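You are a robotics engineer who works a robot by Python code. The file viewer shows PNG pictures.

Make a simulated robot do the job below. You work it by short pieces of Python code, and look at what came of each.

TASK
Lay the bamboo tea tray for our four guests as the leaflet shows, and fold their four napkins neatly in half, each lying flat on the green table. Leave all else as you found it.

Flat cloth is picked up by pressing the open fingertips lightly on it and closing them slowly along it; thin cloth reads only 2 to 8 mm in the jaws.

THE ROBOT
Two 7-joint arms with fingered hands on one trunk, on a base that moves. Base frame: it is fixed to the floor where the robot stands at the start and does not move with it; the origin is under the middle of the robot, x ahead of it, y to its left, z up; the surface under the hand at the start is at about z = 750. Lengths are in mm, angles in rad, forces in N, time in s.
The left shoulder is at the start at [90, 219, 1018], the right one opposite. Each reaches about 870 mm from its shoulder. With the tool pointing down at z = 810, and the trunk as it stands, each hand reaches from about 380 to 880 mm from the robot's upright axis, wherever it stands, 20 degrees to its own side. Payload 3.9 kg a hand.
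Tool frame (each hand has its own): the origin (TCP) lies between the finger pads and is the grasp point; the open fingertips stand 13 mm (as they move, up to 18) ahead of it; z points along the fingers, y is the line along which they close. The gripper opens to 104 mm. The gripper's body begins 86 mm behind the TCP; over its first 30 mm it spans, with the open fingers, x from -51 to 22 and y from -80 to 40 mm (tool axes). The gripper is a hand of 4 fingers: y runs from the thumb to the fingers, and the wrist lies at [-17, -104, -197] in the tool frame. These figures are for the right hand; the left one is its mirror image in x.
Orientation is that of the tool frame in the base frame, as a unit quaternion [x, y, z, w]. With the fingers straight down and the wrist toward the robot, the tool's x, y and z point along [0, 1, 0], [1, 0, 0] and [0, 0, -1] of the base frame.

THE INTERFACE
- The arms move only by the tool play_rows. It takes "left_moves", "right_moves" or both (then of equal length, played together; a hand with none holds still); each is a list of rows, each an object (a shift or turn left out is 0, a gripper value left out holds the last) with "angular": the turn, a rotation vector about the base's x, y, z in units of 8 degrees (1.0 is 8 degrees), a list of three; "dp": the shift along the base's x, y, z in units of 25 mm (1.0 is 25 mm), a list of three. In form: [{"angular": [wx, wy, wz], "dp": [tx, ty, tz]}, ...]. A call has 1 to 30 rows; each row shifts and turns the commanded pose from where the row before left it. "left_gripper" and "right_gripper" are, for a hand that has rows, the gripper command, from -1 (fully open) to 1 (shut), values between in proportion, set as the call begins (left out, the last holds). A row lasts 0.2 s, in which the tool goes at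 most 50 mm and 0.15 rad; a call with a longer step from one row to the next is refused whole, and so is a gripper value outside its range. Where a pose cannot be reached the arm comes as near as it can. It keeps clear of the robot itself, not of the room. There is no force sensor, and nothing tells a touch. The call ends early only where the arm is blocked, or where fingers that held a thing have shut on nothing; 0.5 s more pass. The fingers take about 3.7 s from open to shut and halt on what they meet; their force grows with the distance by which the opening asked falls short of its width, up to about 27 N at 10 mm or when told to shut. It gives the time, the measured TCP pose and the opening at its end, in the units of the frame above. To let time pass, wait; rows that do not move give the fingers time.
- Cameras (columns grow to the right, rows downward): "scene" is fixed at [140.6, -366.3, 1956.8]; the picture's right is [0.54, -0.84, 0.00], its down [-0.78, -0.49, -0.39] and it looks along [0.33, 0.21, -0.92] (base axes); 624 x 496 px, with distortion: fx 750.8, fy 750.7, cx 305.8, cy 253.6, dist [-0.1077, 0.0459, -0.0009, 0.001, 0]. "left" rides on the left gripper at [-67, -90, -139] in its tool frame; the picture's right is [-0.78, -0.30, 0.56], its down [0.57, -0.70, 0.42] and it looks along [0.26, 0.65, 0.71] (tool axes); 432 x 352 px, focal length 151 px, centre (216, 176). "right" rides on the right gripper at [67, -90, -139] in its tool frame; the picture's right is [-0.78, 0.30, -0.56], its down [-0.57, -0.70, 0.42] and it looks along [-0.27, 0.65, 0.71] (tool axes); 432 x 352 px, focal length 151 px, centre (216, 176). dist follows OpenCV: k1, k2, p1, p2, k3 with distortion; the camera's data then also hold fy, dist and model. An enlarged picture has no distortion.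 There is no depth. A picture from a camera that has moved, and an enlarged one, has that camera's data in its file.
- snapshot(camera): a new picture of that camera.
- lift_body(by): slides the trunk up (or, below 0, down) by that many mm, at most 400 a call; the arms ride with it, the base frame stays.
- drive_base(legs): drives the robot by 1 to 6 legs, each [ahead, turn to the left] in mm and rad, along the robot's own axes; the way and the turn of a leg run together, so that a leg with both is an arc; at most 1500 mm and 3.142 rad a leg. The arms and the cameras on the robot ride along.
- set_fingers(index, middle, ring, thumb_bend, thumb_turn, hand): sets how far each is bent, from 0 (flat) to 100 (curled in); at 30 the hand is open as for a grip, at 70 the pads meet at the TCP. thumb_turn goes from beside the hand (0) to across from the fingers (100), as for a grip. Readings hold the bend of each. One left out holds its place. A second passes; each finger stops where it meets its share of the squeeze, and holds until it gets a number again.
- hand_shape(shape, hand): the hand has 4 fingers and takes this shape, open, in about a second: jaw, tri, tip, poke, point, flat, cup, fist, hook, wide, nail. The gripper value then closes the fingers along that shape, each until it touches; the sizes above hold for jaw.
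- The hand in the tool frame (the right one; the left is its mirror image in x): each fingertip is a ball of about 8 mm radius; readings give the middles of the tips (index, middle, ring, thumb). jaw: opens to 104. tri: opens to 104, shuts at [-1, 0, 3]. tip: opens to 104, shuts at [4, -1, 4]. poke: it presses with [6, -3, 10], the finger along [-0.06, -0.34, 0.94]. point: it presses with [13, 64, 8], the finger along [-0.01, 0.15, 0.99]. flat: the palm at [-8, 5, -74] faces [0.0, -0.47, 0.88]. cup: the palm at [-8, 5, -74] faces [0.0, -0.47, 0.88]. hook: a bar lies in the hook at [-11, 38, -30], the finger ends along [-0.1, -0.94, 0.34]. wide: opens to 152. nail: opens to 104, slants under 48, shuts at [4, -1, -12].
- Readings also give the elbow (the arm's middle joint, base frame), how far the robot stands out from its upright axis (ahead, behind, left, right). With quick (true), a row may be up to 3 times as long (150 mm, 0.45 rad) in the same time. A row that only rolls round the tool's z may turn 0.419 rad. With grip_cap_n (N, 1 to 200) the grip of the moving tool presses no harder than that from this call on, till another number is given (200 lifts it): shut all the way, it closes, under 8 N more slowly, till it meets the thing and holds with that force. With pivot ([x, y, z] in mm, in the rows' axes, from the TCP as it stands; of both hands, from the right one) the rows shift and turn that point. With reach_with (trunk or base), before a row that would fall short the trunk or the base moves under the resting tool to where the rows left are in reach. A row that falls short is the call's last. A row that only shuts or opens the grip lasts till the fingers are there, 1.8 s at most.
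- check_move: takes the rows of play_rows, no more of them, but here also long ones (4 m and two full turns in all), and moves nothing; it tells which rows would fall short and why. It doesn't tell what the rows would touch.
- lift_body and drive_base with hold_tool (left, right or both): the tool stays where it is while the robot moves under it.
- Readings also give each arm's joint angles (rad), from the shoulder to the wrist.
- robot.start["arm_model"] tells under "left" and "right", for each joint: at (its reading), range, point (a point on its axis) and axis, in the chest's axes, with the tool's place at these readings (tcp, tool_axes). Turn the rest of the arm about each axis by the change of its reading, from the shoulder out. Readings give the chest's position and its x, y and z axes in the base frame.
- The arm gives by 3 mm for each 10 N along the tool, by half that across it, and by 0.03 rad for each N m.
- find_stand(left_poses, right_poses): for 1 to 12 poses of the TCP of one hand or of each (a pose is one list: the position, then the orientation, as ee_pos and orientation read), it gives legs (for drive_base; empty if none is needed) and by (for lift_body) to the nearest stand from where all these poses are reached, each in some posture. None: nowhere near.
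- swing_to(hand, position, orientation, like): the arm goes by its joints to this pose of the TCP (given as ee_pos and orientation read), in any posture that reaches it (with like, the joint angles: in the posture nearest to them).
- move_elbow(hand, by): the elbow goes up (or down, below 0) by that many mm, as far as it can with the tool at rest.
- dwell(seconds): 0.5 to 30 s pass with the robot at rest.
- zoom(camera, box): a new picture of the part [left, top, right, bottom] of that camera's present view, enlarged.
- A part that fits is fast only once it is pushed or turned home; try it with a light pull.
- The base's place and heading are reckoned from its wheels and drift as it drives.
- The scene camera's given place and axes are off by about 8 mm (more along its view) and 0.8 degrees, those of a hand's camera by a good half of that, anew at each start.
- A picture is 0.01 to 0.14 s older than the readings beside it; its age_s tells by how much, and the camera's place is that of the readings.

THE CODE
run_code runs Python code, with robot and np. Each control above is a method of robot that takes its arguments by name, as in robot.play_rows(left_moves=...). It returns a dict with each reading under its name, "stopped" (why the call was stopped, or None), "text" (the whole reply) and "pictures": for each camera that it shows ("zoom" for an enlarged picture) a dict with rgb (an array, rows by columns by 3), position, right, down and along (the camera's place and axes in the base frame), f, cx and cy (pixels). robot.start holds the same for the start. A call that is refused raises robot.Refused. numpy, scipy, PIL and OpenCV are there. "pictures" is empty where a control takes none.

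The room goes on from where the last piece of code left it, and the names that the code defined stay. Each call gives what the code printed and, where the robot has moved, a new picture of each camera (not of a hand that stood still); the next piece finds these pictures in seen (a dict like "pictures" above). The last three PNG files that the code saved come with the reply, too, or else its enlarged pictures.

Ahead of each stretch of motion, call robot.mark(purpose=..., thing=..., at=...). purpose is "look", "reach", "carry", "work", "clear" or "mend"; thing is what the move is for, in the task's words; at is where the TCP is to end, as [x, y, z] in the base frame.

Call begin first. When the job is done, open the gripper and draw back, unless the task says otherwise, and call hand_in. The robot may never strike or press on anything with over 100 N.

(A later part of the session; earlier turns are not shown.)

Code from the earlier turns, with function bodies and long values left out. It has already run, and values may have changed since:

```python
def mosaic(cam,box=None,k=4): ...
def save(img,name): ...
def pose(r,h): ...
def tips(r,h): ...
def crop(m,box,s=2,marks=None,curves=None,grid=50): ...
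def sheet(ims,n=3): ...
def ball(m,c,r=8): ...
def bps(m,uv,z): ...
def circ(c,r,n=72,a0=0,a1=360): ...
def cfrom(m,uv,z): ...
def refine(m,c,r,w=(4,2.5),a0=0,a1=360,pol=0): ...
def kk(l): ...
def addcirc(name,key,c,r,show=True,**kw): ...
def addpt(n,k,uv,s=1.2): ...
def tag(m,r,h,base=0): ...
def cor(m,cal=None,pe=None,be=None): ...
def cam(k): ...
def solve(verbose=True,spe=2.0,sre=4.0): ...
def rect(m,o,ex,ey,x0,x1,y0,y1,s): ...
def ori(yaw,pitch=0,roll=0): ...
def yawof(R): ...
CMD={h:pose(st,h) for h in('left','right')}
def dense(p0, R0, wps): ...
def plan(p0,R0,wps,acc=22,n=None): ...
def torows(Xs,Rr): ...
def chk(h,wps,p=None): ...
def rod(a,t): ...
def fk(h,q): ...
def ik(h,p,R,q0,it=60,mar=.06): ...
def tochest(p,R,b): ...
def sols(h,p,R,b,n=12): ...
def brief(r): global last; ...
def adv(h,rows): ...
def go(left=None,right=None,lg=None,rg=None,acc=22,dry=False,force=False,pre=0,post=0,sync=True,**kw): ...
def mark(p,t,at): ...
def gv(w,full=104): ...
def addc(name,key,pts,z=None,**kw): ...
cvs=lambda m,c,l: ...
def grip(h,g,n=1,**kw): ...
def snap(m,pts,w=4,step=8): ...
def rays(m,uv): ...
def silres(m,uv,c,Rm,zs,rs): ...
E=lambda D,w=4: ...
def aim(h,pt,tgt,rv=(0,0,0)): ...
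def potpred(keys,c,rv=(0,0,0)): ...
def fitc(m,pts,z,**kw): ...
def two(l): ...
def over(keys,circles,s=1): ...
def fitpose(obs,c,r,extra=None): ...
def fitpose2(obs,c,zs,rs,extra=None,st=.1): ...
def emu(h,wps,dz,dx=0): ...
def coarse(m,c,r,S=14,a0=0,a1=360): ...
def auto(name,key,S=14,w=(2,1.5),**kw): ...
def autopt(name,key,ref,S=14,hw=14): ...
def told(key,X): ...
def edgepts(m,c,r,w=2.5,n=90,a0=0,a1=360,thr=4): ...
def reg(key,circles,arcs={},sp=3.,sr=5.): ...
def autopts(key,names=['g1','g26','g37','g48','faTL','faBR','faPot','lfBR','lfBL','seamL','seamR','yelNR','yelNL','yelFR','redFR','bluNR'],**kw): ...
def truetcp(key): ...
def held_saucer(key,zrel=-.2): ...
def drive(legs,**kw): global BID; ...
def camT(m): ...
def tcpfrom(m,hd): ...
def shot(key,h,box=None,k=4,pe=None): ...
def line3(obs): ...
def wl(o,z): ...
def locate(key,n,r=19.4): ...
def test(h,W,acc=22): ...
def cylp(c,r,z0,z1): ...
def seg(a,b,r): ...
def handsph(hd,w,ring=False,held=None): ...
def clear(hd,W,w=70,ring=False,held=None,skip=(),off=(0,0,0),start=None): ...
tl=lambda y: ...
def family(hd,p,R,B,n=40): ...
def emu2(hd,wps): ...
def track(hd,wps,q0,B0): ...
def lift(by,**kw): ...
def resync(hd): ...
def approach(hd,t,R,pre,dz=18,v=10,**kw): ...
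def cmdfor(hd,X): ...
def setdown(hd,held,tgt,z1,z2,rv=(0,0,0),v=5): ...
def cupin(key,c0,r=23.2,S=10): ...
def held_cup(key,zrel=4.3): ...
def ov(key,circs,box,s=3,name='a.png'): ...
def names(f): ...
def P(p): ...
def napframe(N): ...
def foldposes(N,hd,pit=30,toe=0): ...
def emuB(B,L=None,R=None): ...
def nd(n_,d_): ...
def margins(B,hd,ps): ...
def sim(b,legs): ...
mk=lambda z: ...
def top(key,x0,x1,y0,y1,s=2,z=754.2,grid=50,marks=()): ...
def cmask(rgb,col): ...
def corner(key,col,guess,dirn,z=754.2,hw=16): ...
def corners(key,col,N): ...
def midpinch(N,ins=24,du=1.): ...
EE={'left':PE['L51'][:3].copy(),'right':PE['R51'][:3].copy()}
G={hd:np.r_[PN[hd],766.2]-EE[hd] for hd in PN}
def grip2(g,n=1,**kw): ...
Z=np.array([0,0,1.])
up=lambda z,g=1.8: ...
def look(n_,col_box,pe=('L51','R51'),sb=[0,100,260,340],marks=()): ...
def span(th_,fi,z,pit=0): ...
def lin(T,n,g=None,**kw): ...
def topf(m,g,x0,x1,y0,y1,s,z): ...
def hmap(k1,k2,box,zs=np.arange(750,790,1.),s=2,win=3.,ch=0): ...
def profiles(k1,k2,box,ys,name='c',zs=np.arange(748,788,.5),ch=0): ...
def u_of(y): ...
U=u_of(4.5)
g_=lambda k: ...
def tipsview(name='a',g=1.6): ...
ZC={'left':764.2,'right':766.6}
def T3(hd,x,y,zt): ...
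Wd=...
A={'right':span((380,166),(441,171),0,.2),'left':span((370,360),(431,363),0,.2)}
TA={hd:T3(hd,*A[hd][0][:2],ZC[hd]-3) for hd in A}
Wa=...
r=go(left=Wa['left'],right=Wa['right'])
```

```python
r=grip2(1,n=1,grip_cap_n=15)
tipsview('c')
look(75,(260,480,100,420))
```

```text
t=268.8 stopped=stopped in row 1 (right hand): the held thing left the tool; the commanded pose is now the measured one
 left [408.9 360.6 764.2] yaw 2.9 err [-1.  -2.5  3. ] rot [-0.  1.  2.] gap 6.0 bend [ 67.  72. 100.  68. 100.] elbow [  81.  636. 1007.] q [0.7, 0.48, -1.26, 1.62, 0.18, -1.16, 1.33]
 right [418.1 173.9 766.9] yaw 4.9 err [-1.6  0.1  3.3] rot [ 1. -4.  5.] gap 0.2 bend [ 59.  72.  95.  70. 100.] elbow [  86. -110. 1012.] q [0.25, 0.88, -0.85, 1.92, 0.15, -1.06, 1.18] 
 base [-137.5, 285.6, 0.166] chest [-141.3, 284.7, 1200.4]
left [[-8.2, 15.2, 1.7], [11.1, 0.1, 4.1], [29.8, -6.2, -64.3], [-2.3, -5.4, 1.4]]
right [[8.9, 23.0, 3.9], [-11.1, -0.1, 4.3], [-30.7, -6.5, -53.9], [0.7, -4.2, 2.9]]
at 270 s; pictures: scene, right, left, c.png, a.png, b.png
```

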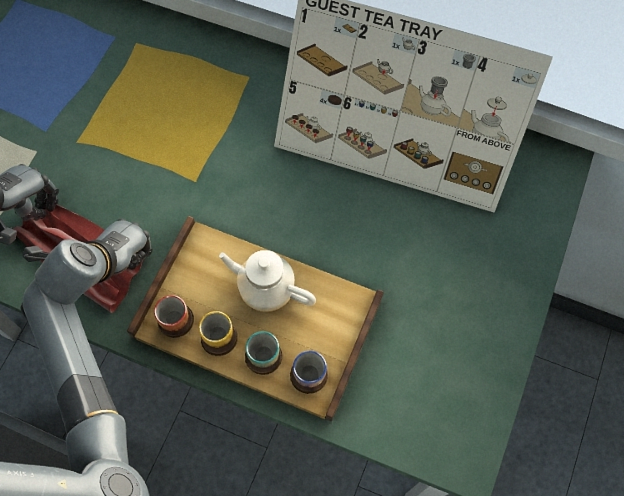

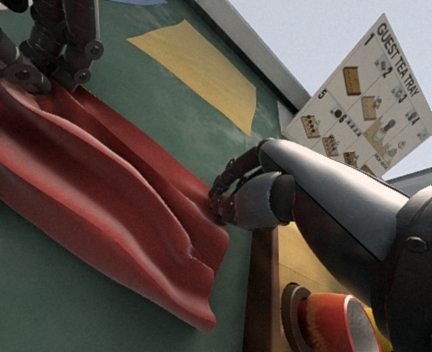

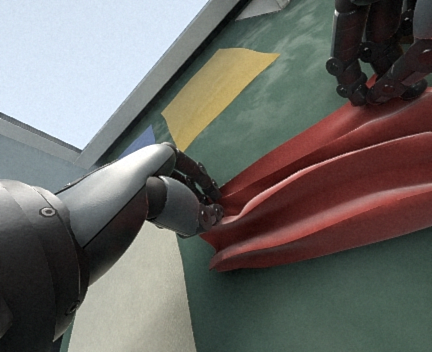

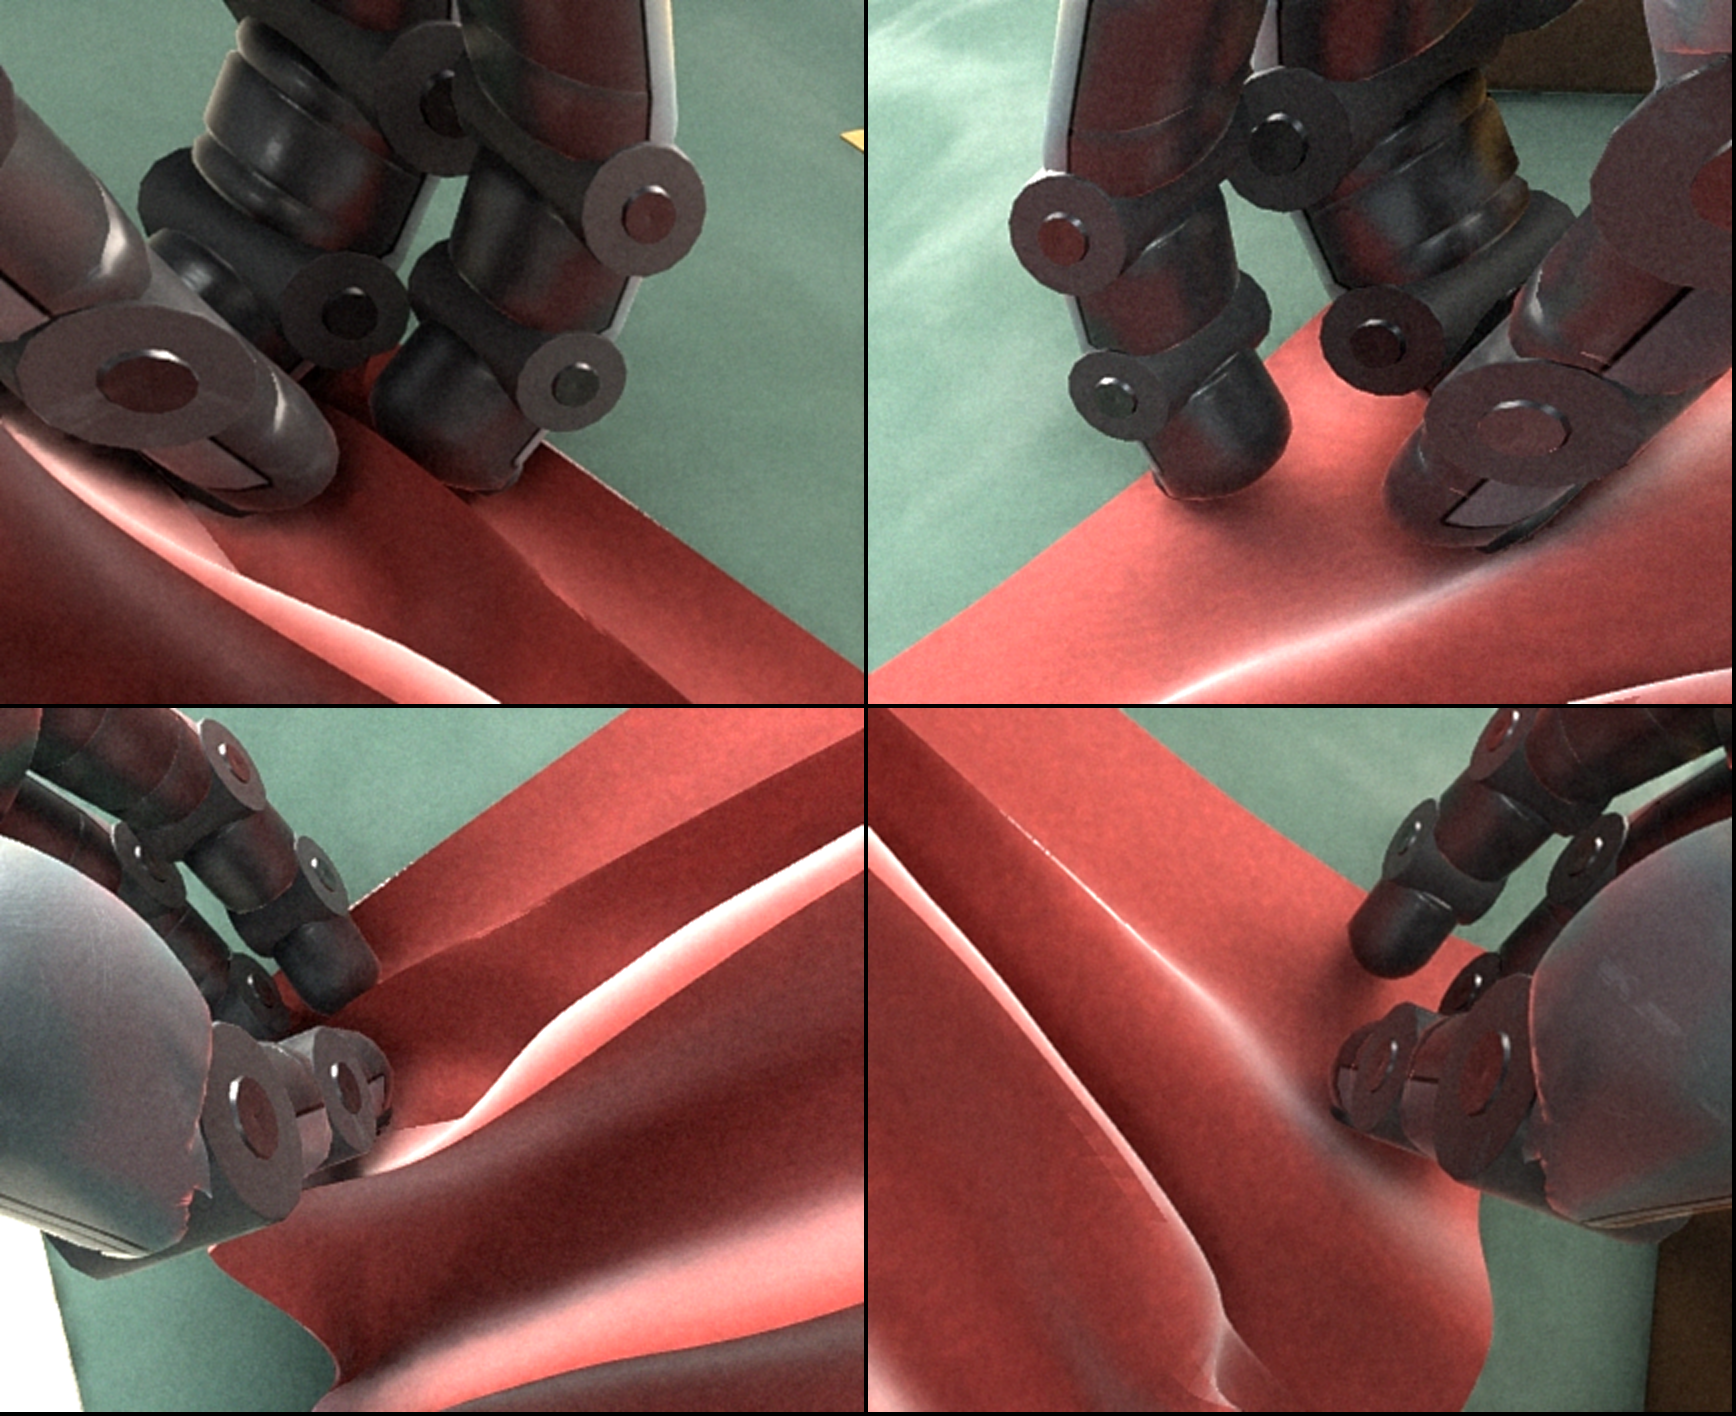

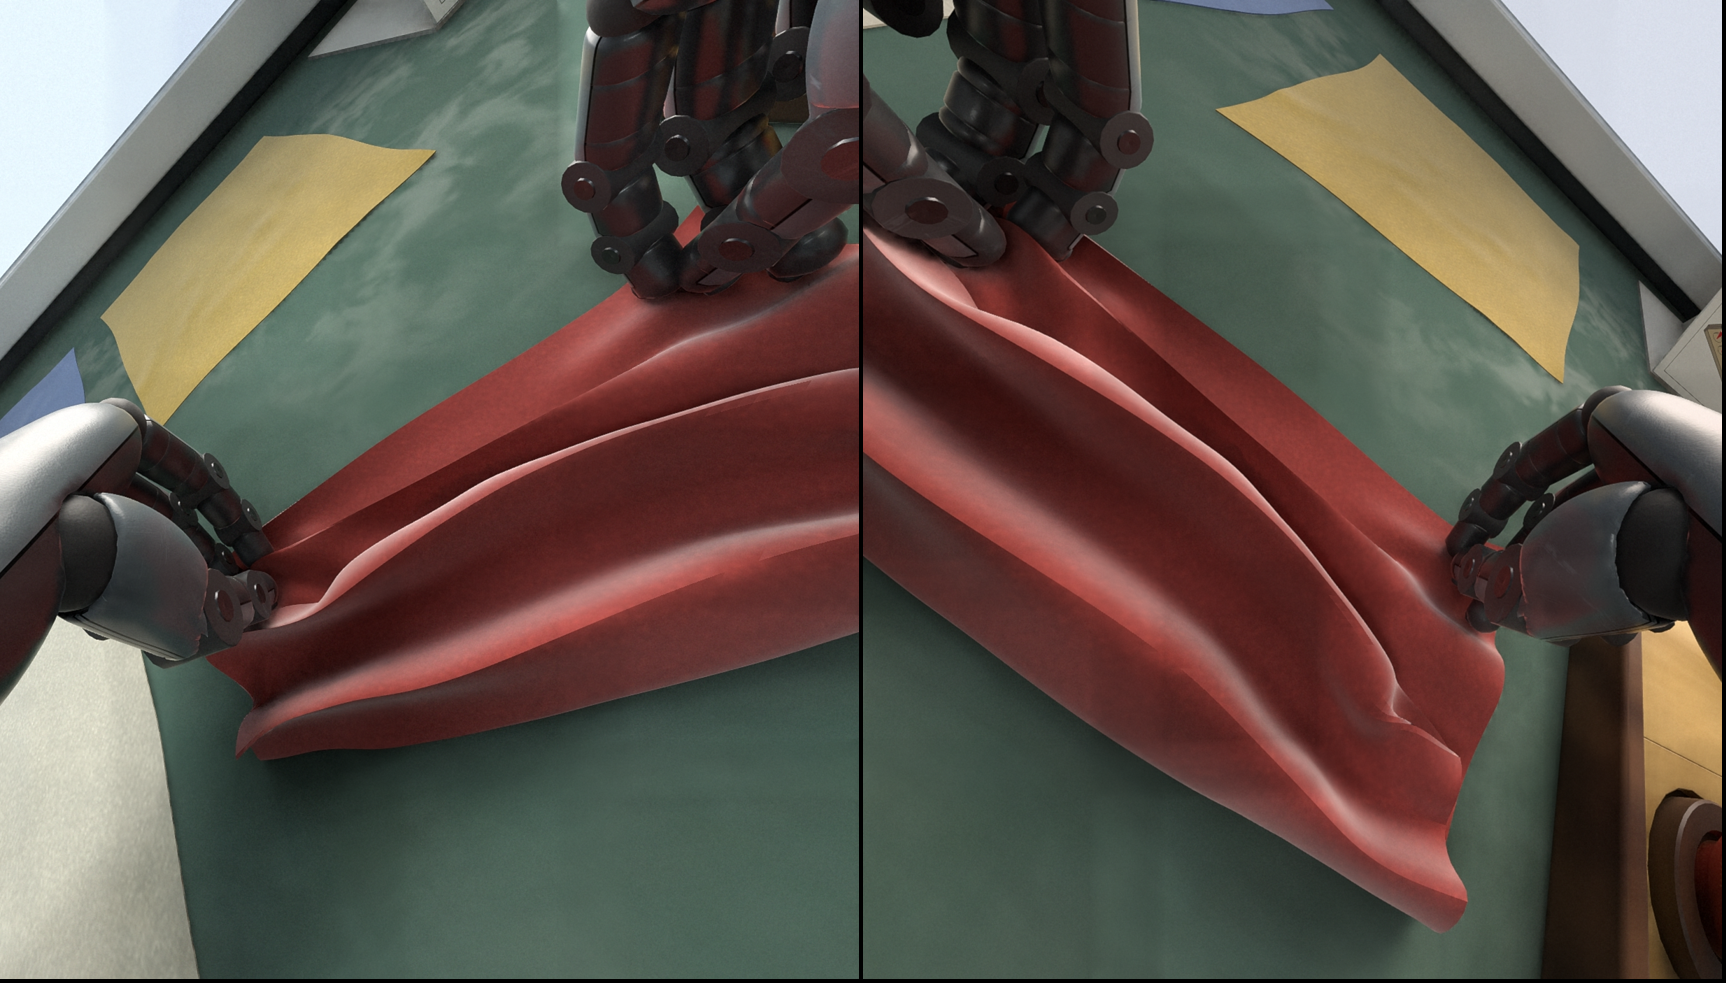

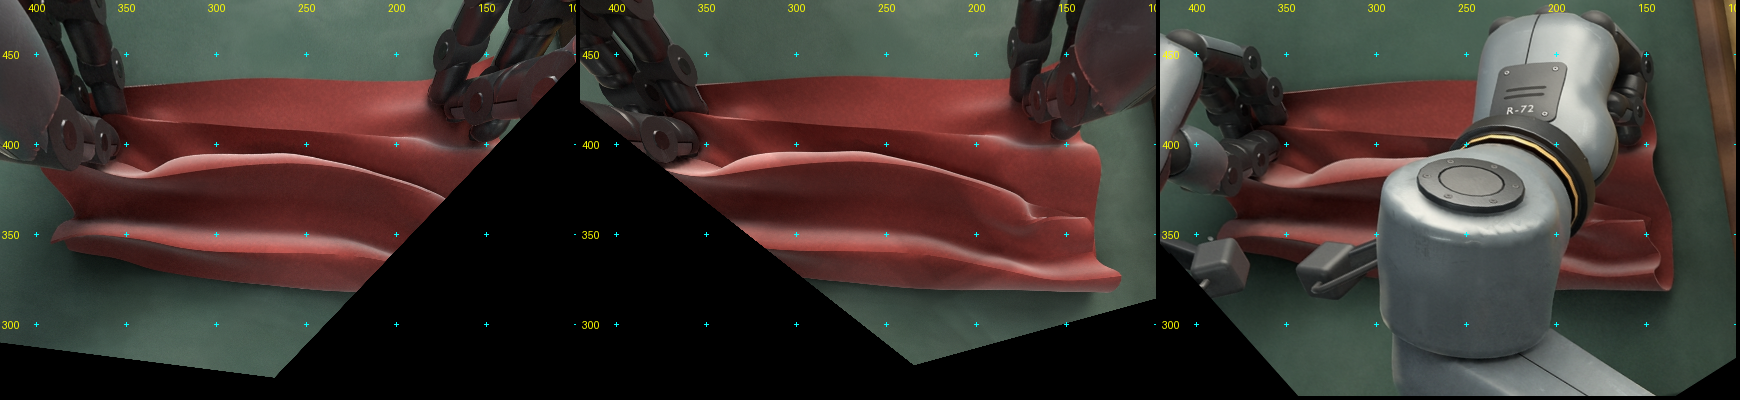

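```python
resync('left');resync('right')
r=robot.snapshot(camera='left');print({k:v for k,v in r.items() if k not in('pictures',)}.keys());print(r['text'][:1500])
print(CMD['left'][0],CMD['right'][0])
tipsview('c',1.9)
```

```text
dict_keys(['stopped', 'text', 'taken'])
taken
[408.8 360.7 764.3] [418.8 173.4 765.7]
at 270 s; pictures: c.png
```

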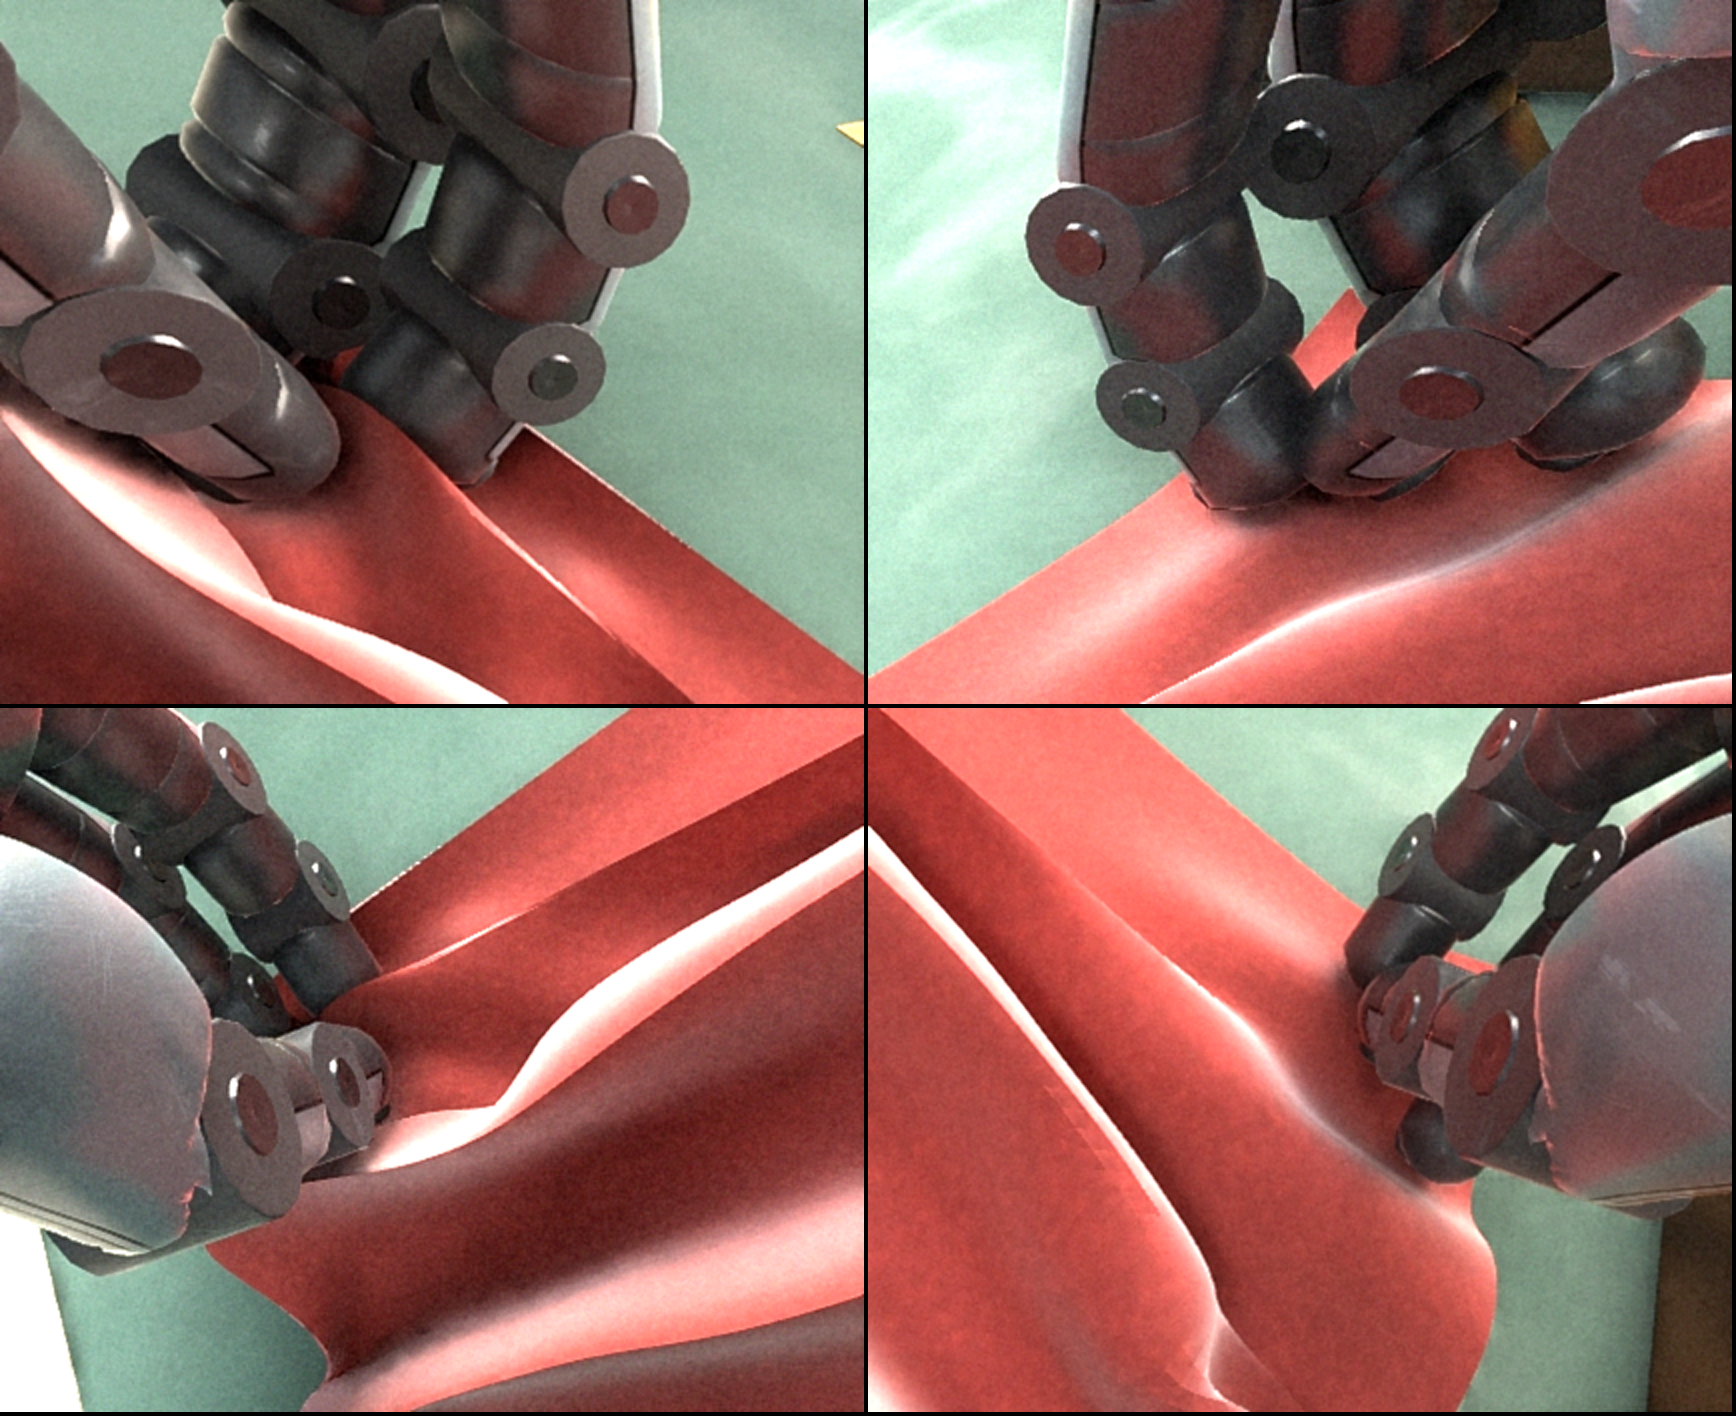

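```python
Ar=span((377,165),(429,169.5),0,-1.5);tr=T3('right',*Ar[0][:2],ZC['right']+.6-1.5)
pr=CMD['right'][0].copy()
mark('mend','red napkin',list(map(float,tr)))
r=go(right=[(pr+20*Z,None,10,6),(tr+20*Z,Ar[1],4,6),(tr+6*Z,Ar[1],8,2),(tr,Ar[1],4,0)],rg=gv(36),grip_cap_n=15)
print(r['right_fingertips'],r['left_fingertips'])
tipsview('c',1.9)
```

```text
9 rows
t=271.8 stopped=None
 left [408.7 360.6 764.3] yaw 3.0 err [-0.1 -0.1  0. ] rot [ 1. -2.  0.] gap 3.9 bend [ 70.  72. 100.  72. 100.] elbow [  81.  636. 1007.] q [0.7, 0.48, -1.26, 1.62, 0.18, -1.16, 1.33]
 right [412.2 172.2 767.4] yaw 5.1 err [-0.  -0.4  1.7] rot [ 1. -1.  3.] gap 36.1 bend [ 57.  56.  95.  57. 100.] elbow [  86. -112. 1013.] q [0.25, 0.89, -0.85, 1.93, 0.19, -1.09, 1.16] 
 base [-137.4, 285.6, 0.166] chest [-141.0, 284.7, 1200.5]
[[9.2, 25.2, 3.5], [-12.1, 26.5, 4.2], [-30.7, -6.5, -53.9], [-0.3, -25.9, 3.2]] [[-7.7, 11.9, 2.2], [11.1, 0.1, 4.1], [31.0, -4.5, -64.2], [-1.7, -3.2, 2.2]]
at 272 s; pictures: scene, right, c.png
```

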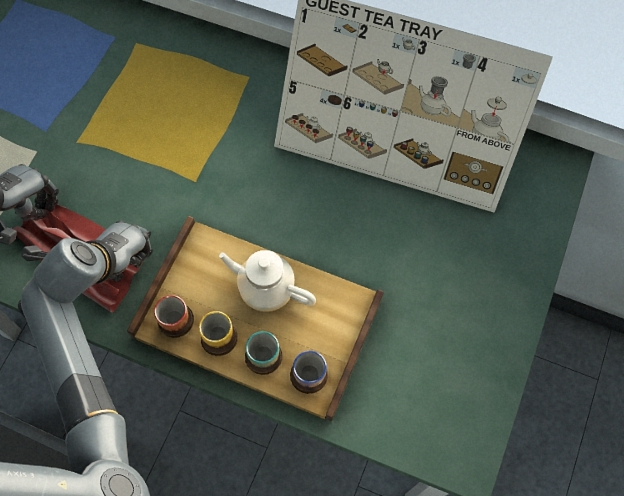

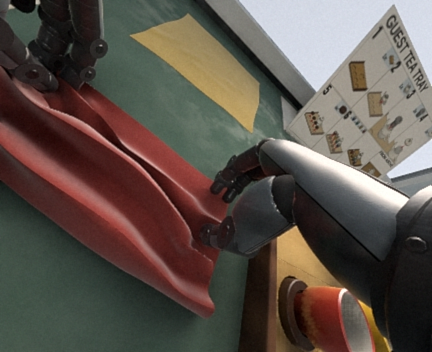

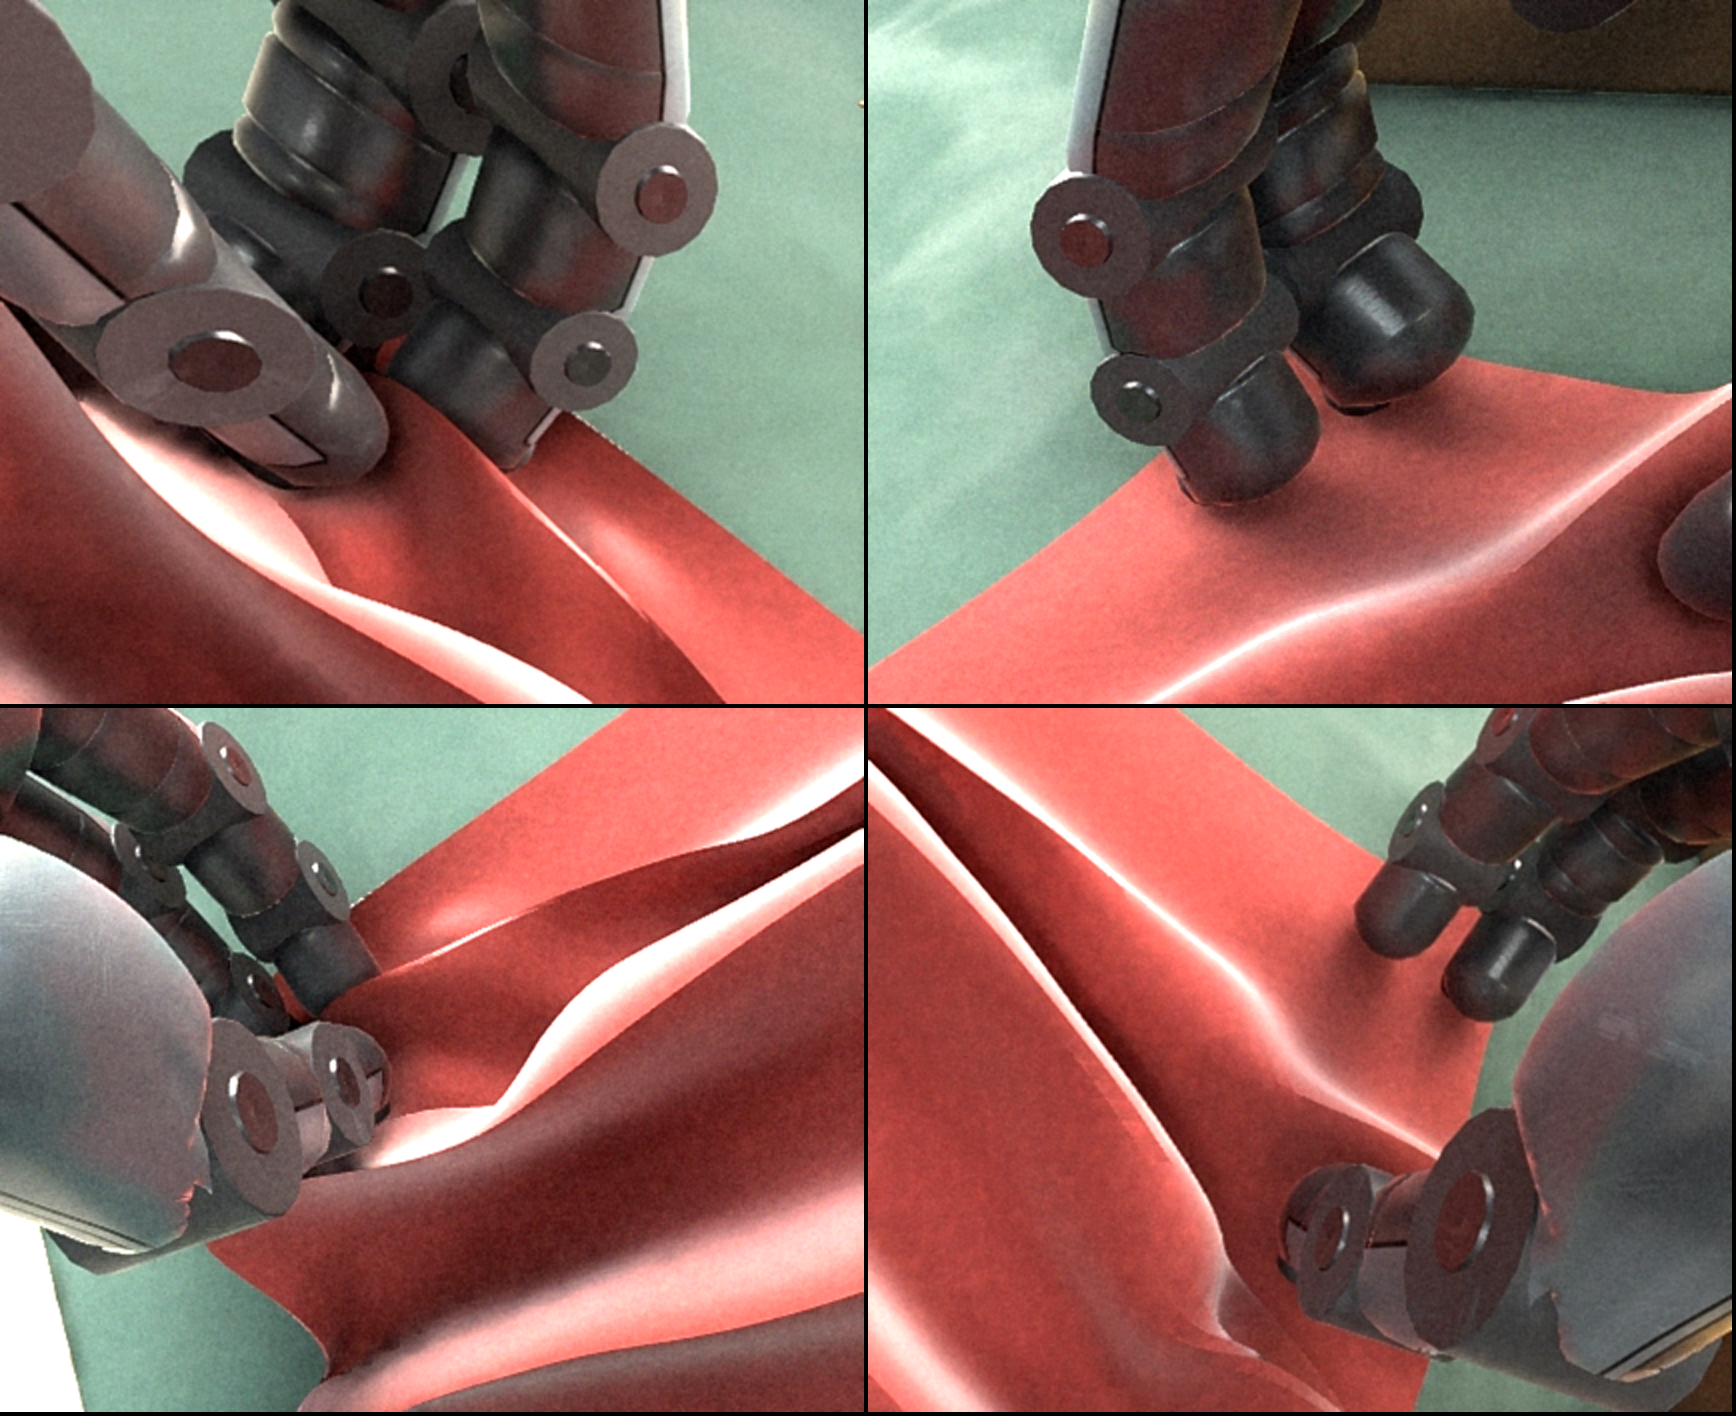

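```python
r=lin({'right':(CMD['right'][0]-12*U+.3*Z,ori(5,-.5))},6,1,grip_cap_n=10)
tipsview('c',1.9)
```

```text
t=273.5 stopped=None
 left [408.8 360.6 764.3] yaw 3.0 err [ 0.  -0.1  0. ] rot [ 1. -2.  0.] gap 3.9 bend [ 70.  72. 100.  72. 100.] elbow [  81.  636. 1007.] q [0.7, 0.48, -1.26, 1.62, 0.18, -1.16, 1.33]
 right [400.6 171.7 767.5] yaw 5.1 err [0.4 0.1 1.5] rot [2. 1. 2.] gap 0.7 bend [ 66.  70.  95.  69. 100.] elbow [  76. -117. 1012.] q [0.21, 0.9, -0.84, 1.97, 0.14, -1.08, 1.18] 
 base [-137.4, 285.6, 0.166] chest [-140.9, 284.8, 1200.5]
right [[7.7, 9.7, 5.1], [-11.2, 7.7, 4.5], [-30.7, -6.5, -53.9], [-0.8, -9.3, 2.8]]
at 274 s; pictures: scene, right, c.png
```

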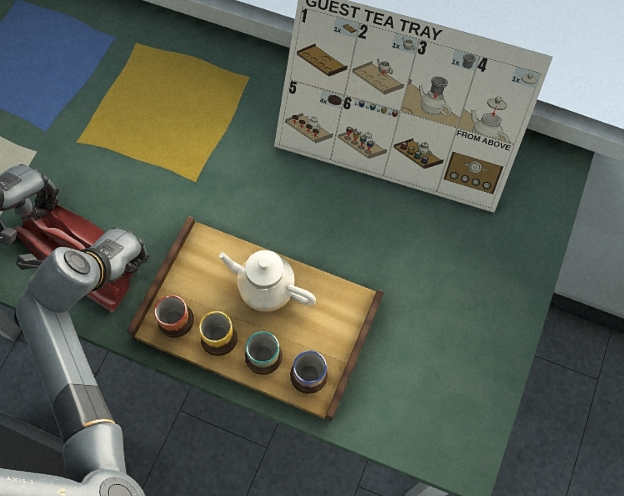

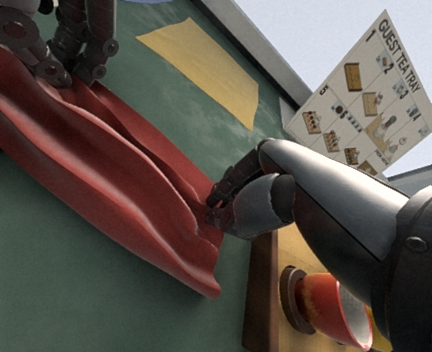

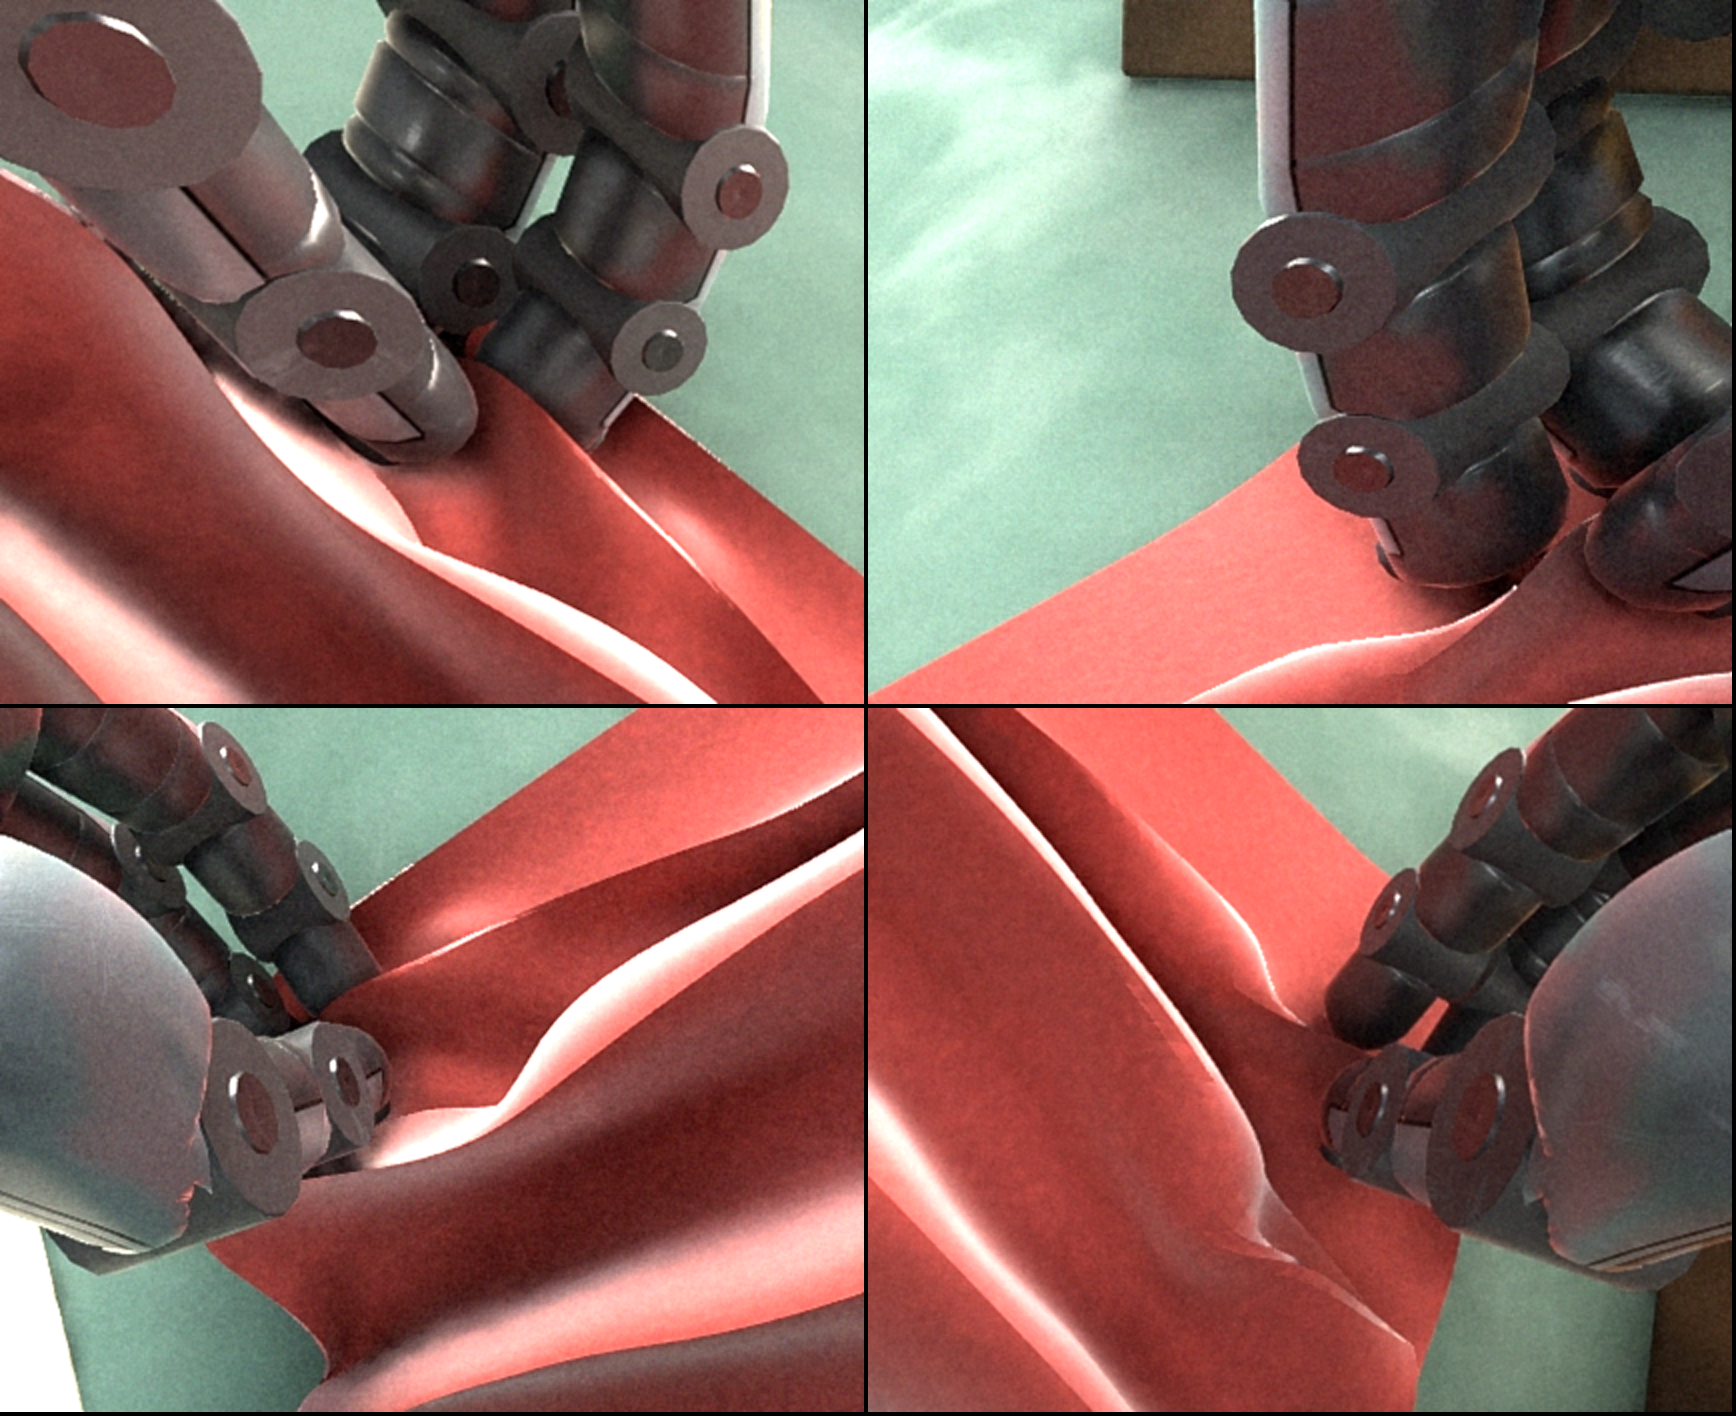

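```python
mark('mend','red napkin',list(map(float,CMD['right'][0]+42*Z)))
r=go(left=[(CMD['left'][0]+41*Z,ori(3,0),12,0)],right=[(CMD['right'][0]+42*Z+6*U,ori(5,0),12,0)],acc=8,grip_cap_n=12)
for hd in G: print(hd,r[hd+'_fingertips'])
look(76,(260,480,100,420));tipsview('c',1.9)
```

```text
5 rows
t=275.1 stopped=None
 left [409.1 361.1 803.8] yaw 3.0 err [ 0.3  0.4 -1.5] rot [ 1. -1. -0.] gap 2.8 bend [ 68.  72. 100.  72. 100.] elbow [  86.  644. 1016.] q [0.73, 0.52, -1.22, 1.72, 0.23, -1.25, 1.29]
 right [406.5 171.5 807.1] yaw 5.1 err [ 0.3 -0.6 -0.9] rot [-3.  3.  2.] gap 0.0 bend [ 70.  71.  96.  70. 100.] elbow [  85. -124. 1026.] q [0.24, 0.95, -0.81, 2.06, 0.21, -1.16, 1.16] 
 base [-137.4, 285.6, 0.166] chest [-140.1, 284.9, 1200.3]
right [[6.4, 1.9, 4.3], [-11.3, 3.8, 4.3], [-29.7, -6.8, -55.6], [-1.4, -8.2, 4.3]]
left [[-8.1, 13.2, 2.3], [11.1, 0.1, 4.1], [31.0, -4.5, -64.2], [-2.9, -3.4, 1.2]]
at 284 s; pictures: scene, right, left, a.png, b.png, c.png
```

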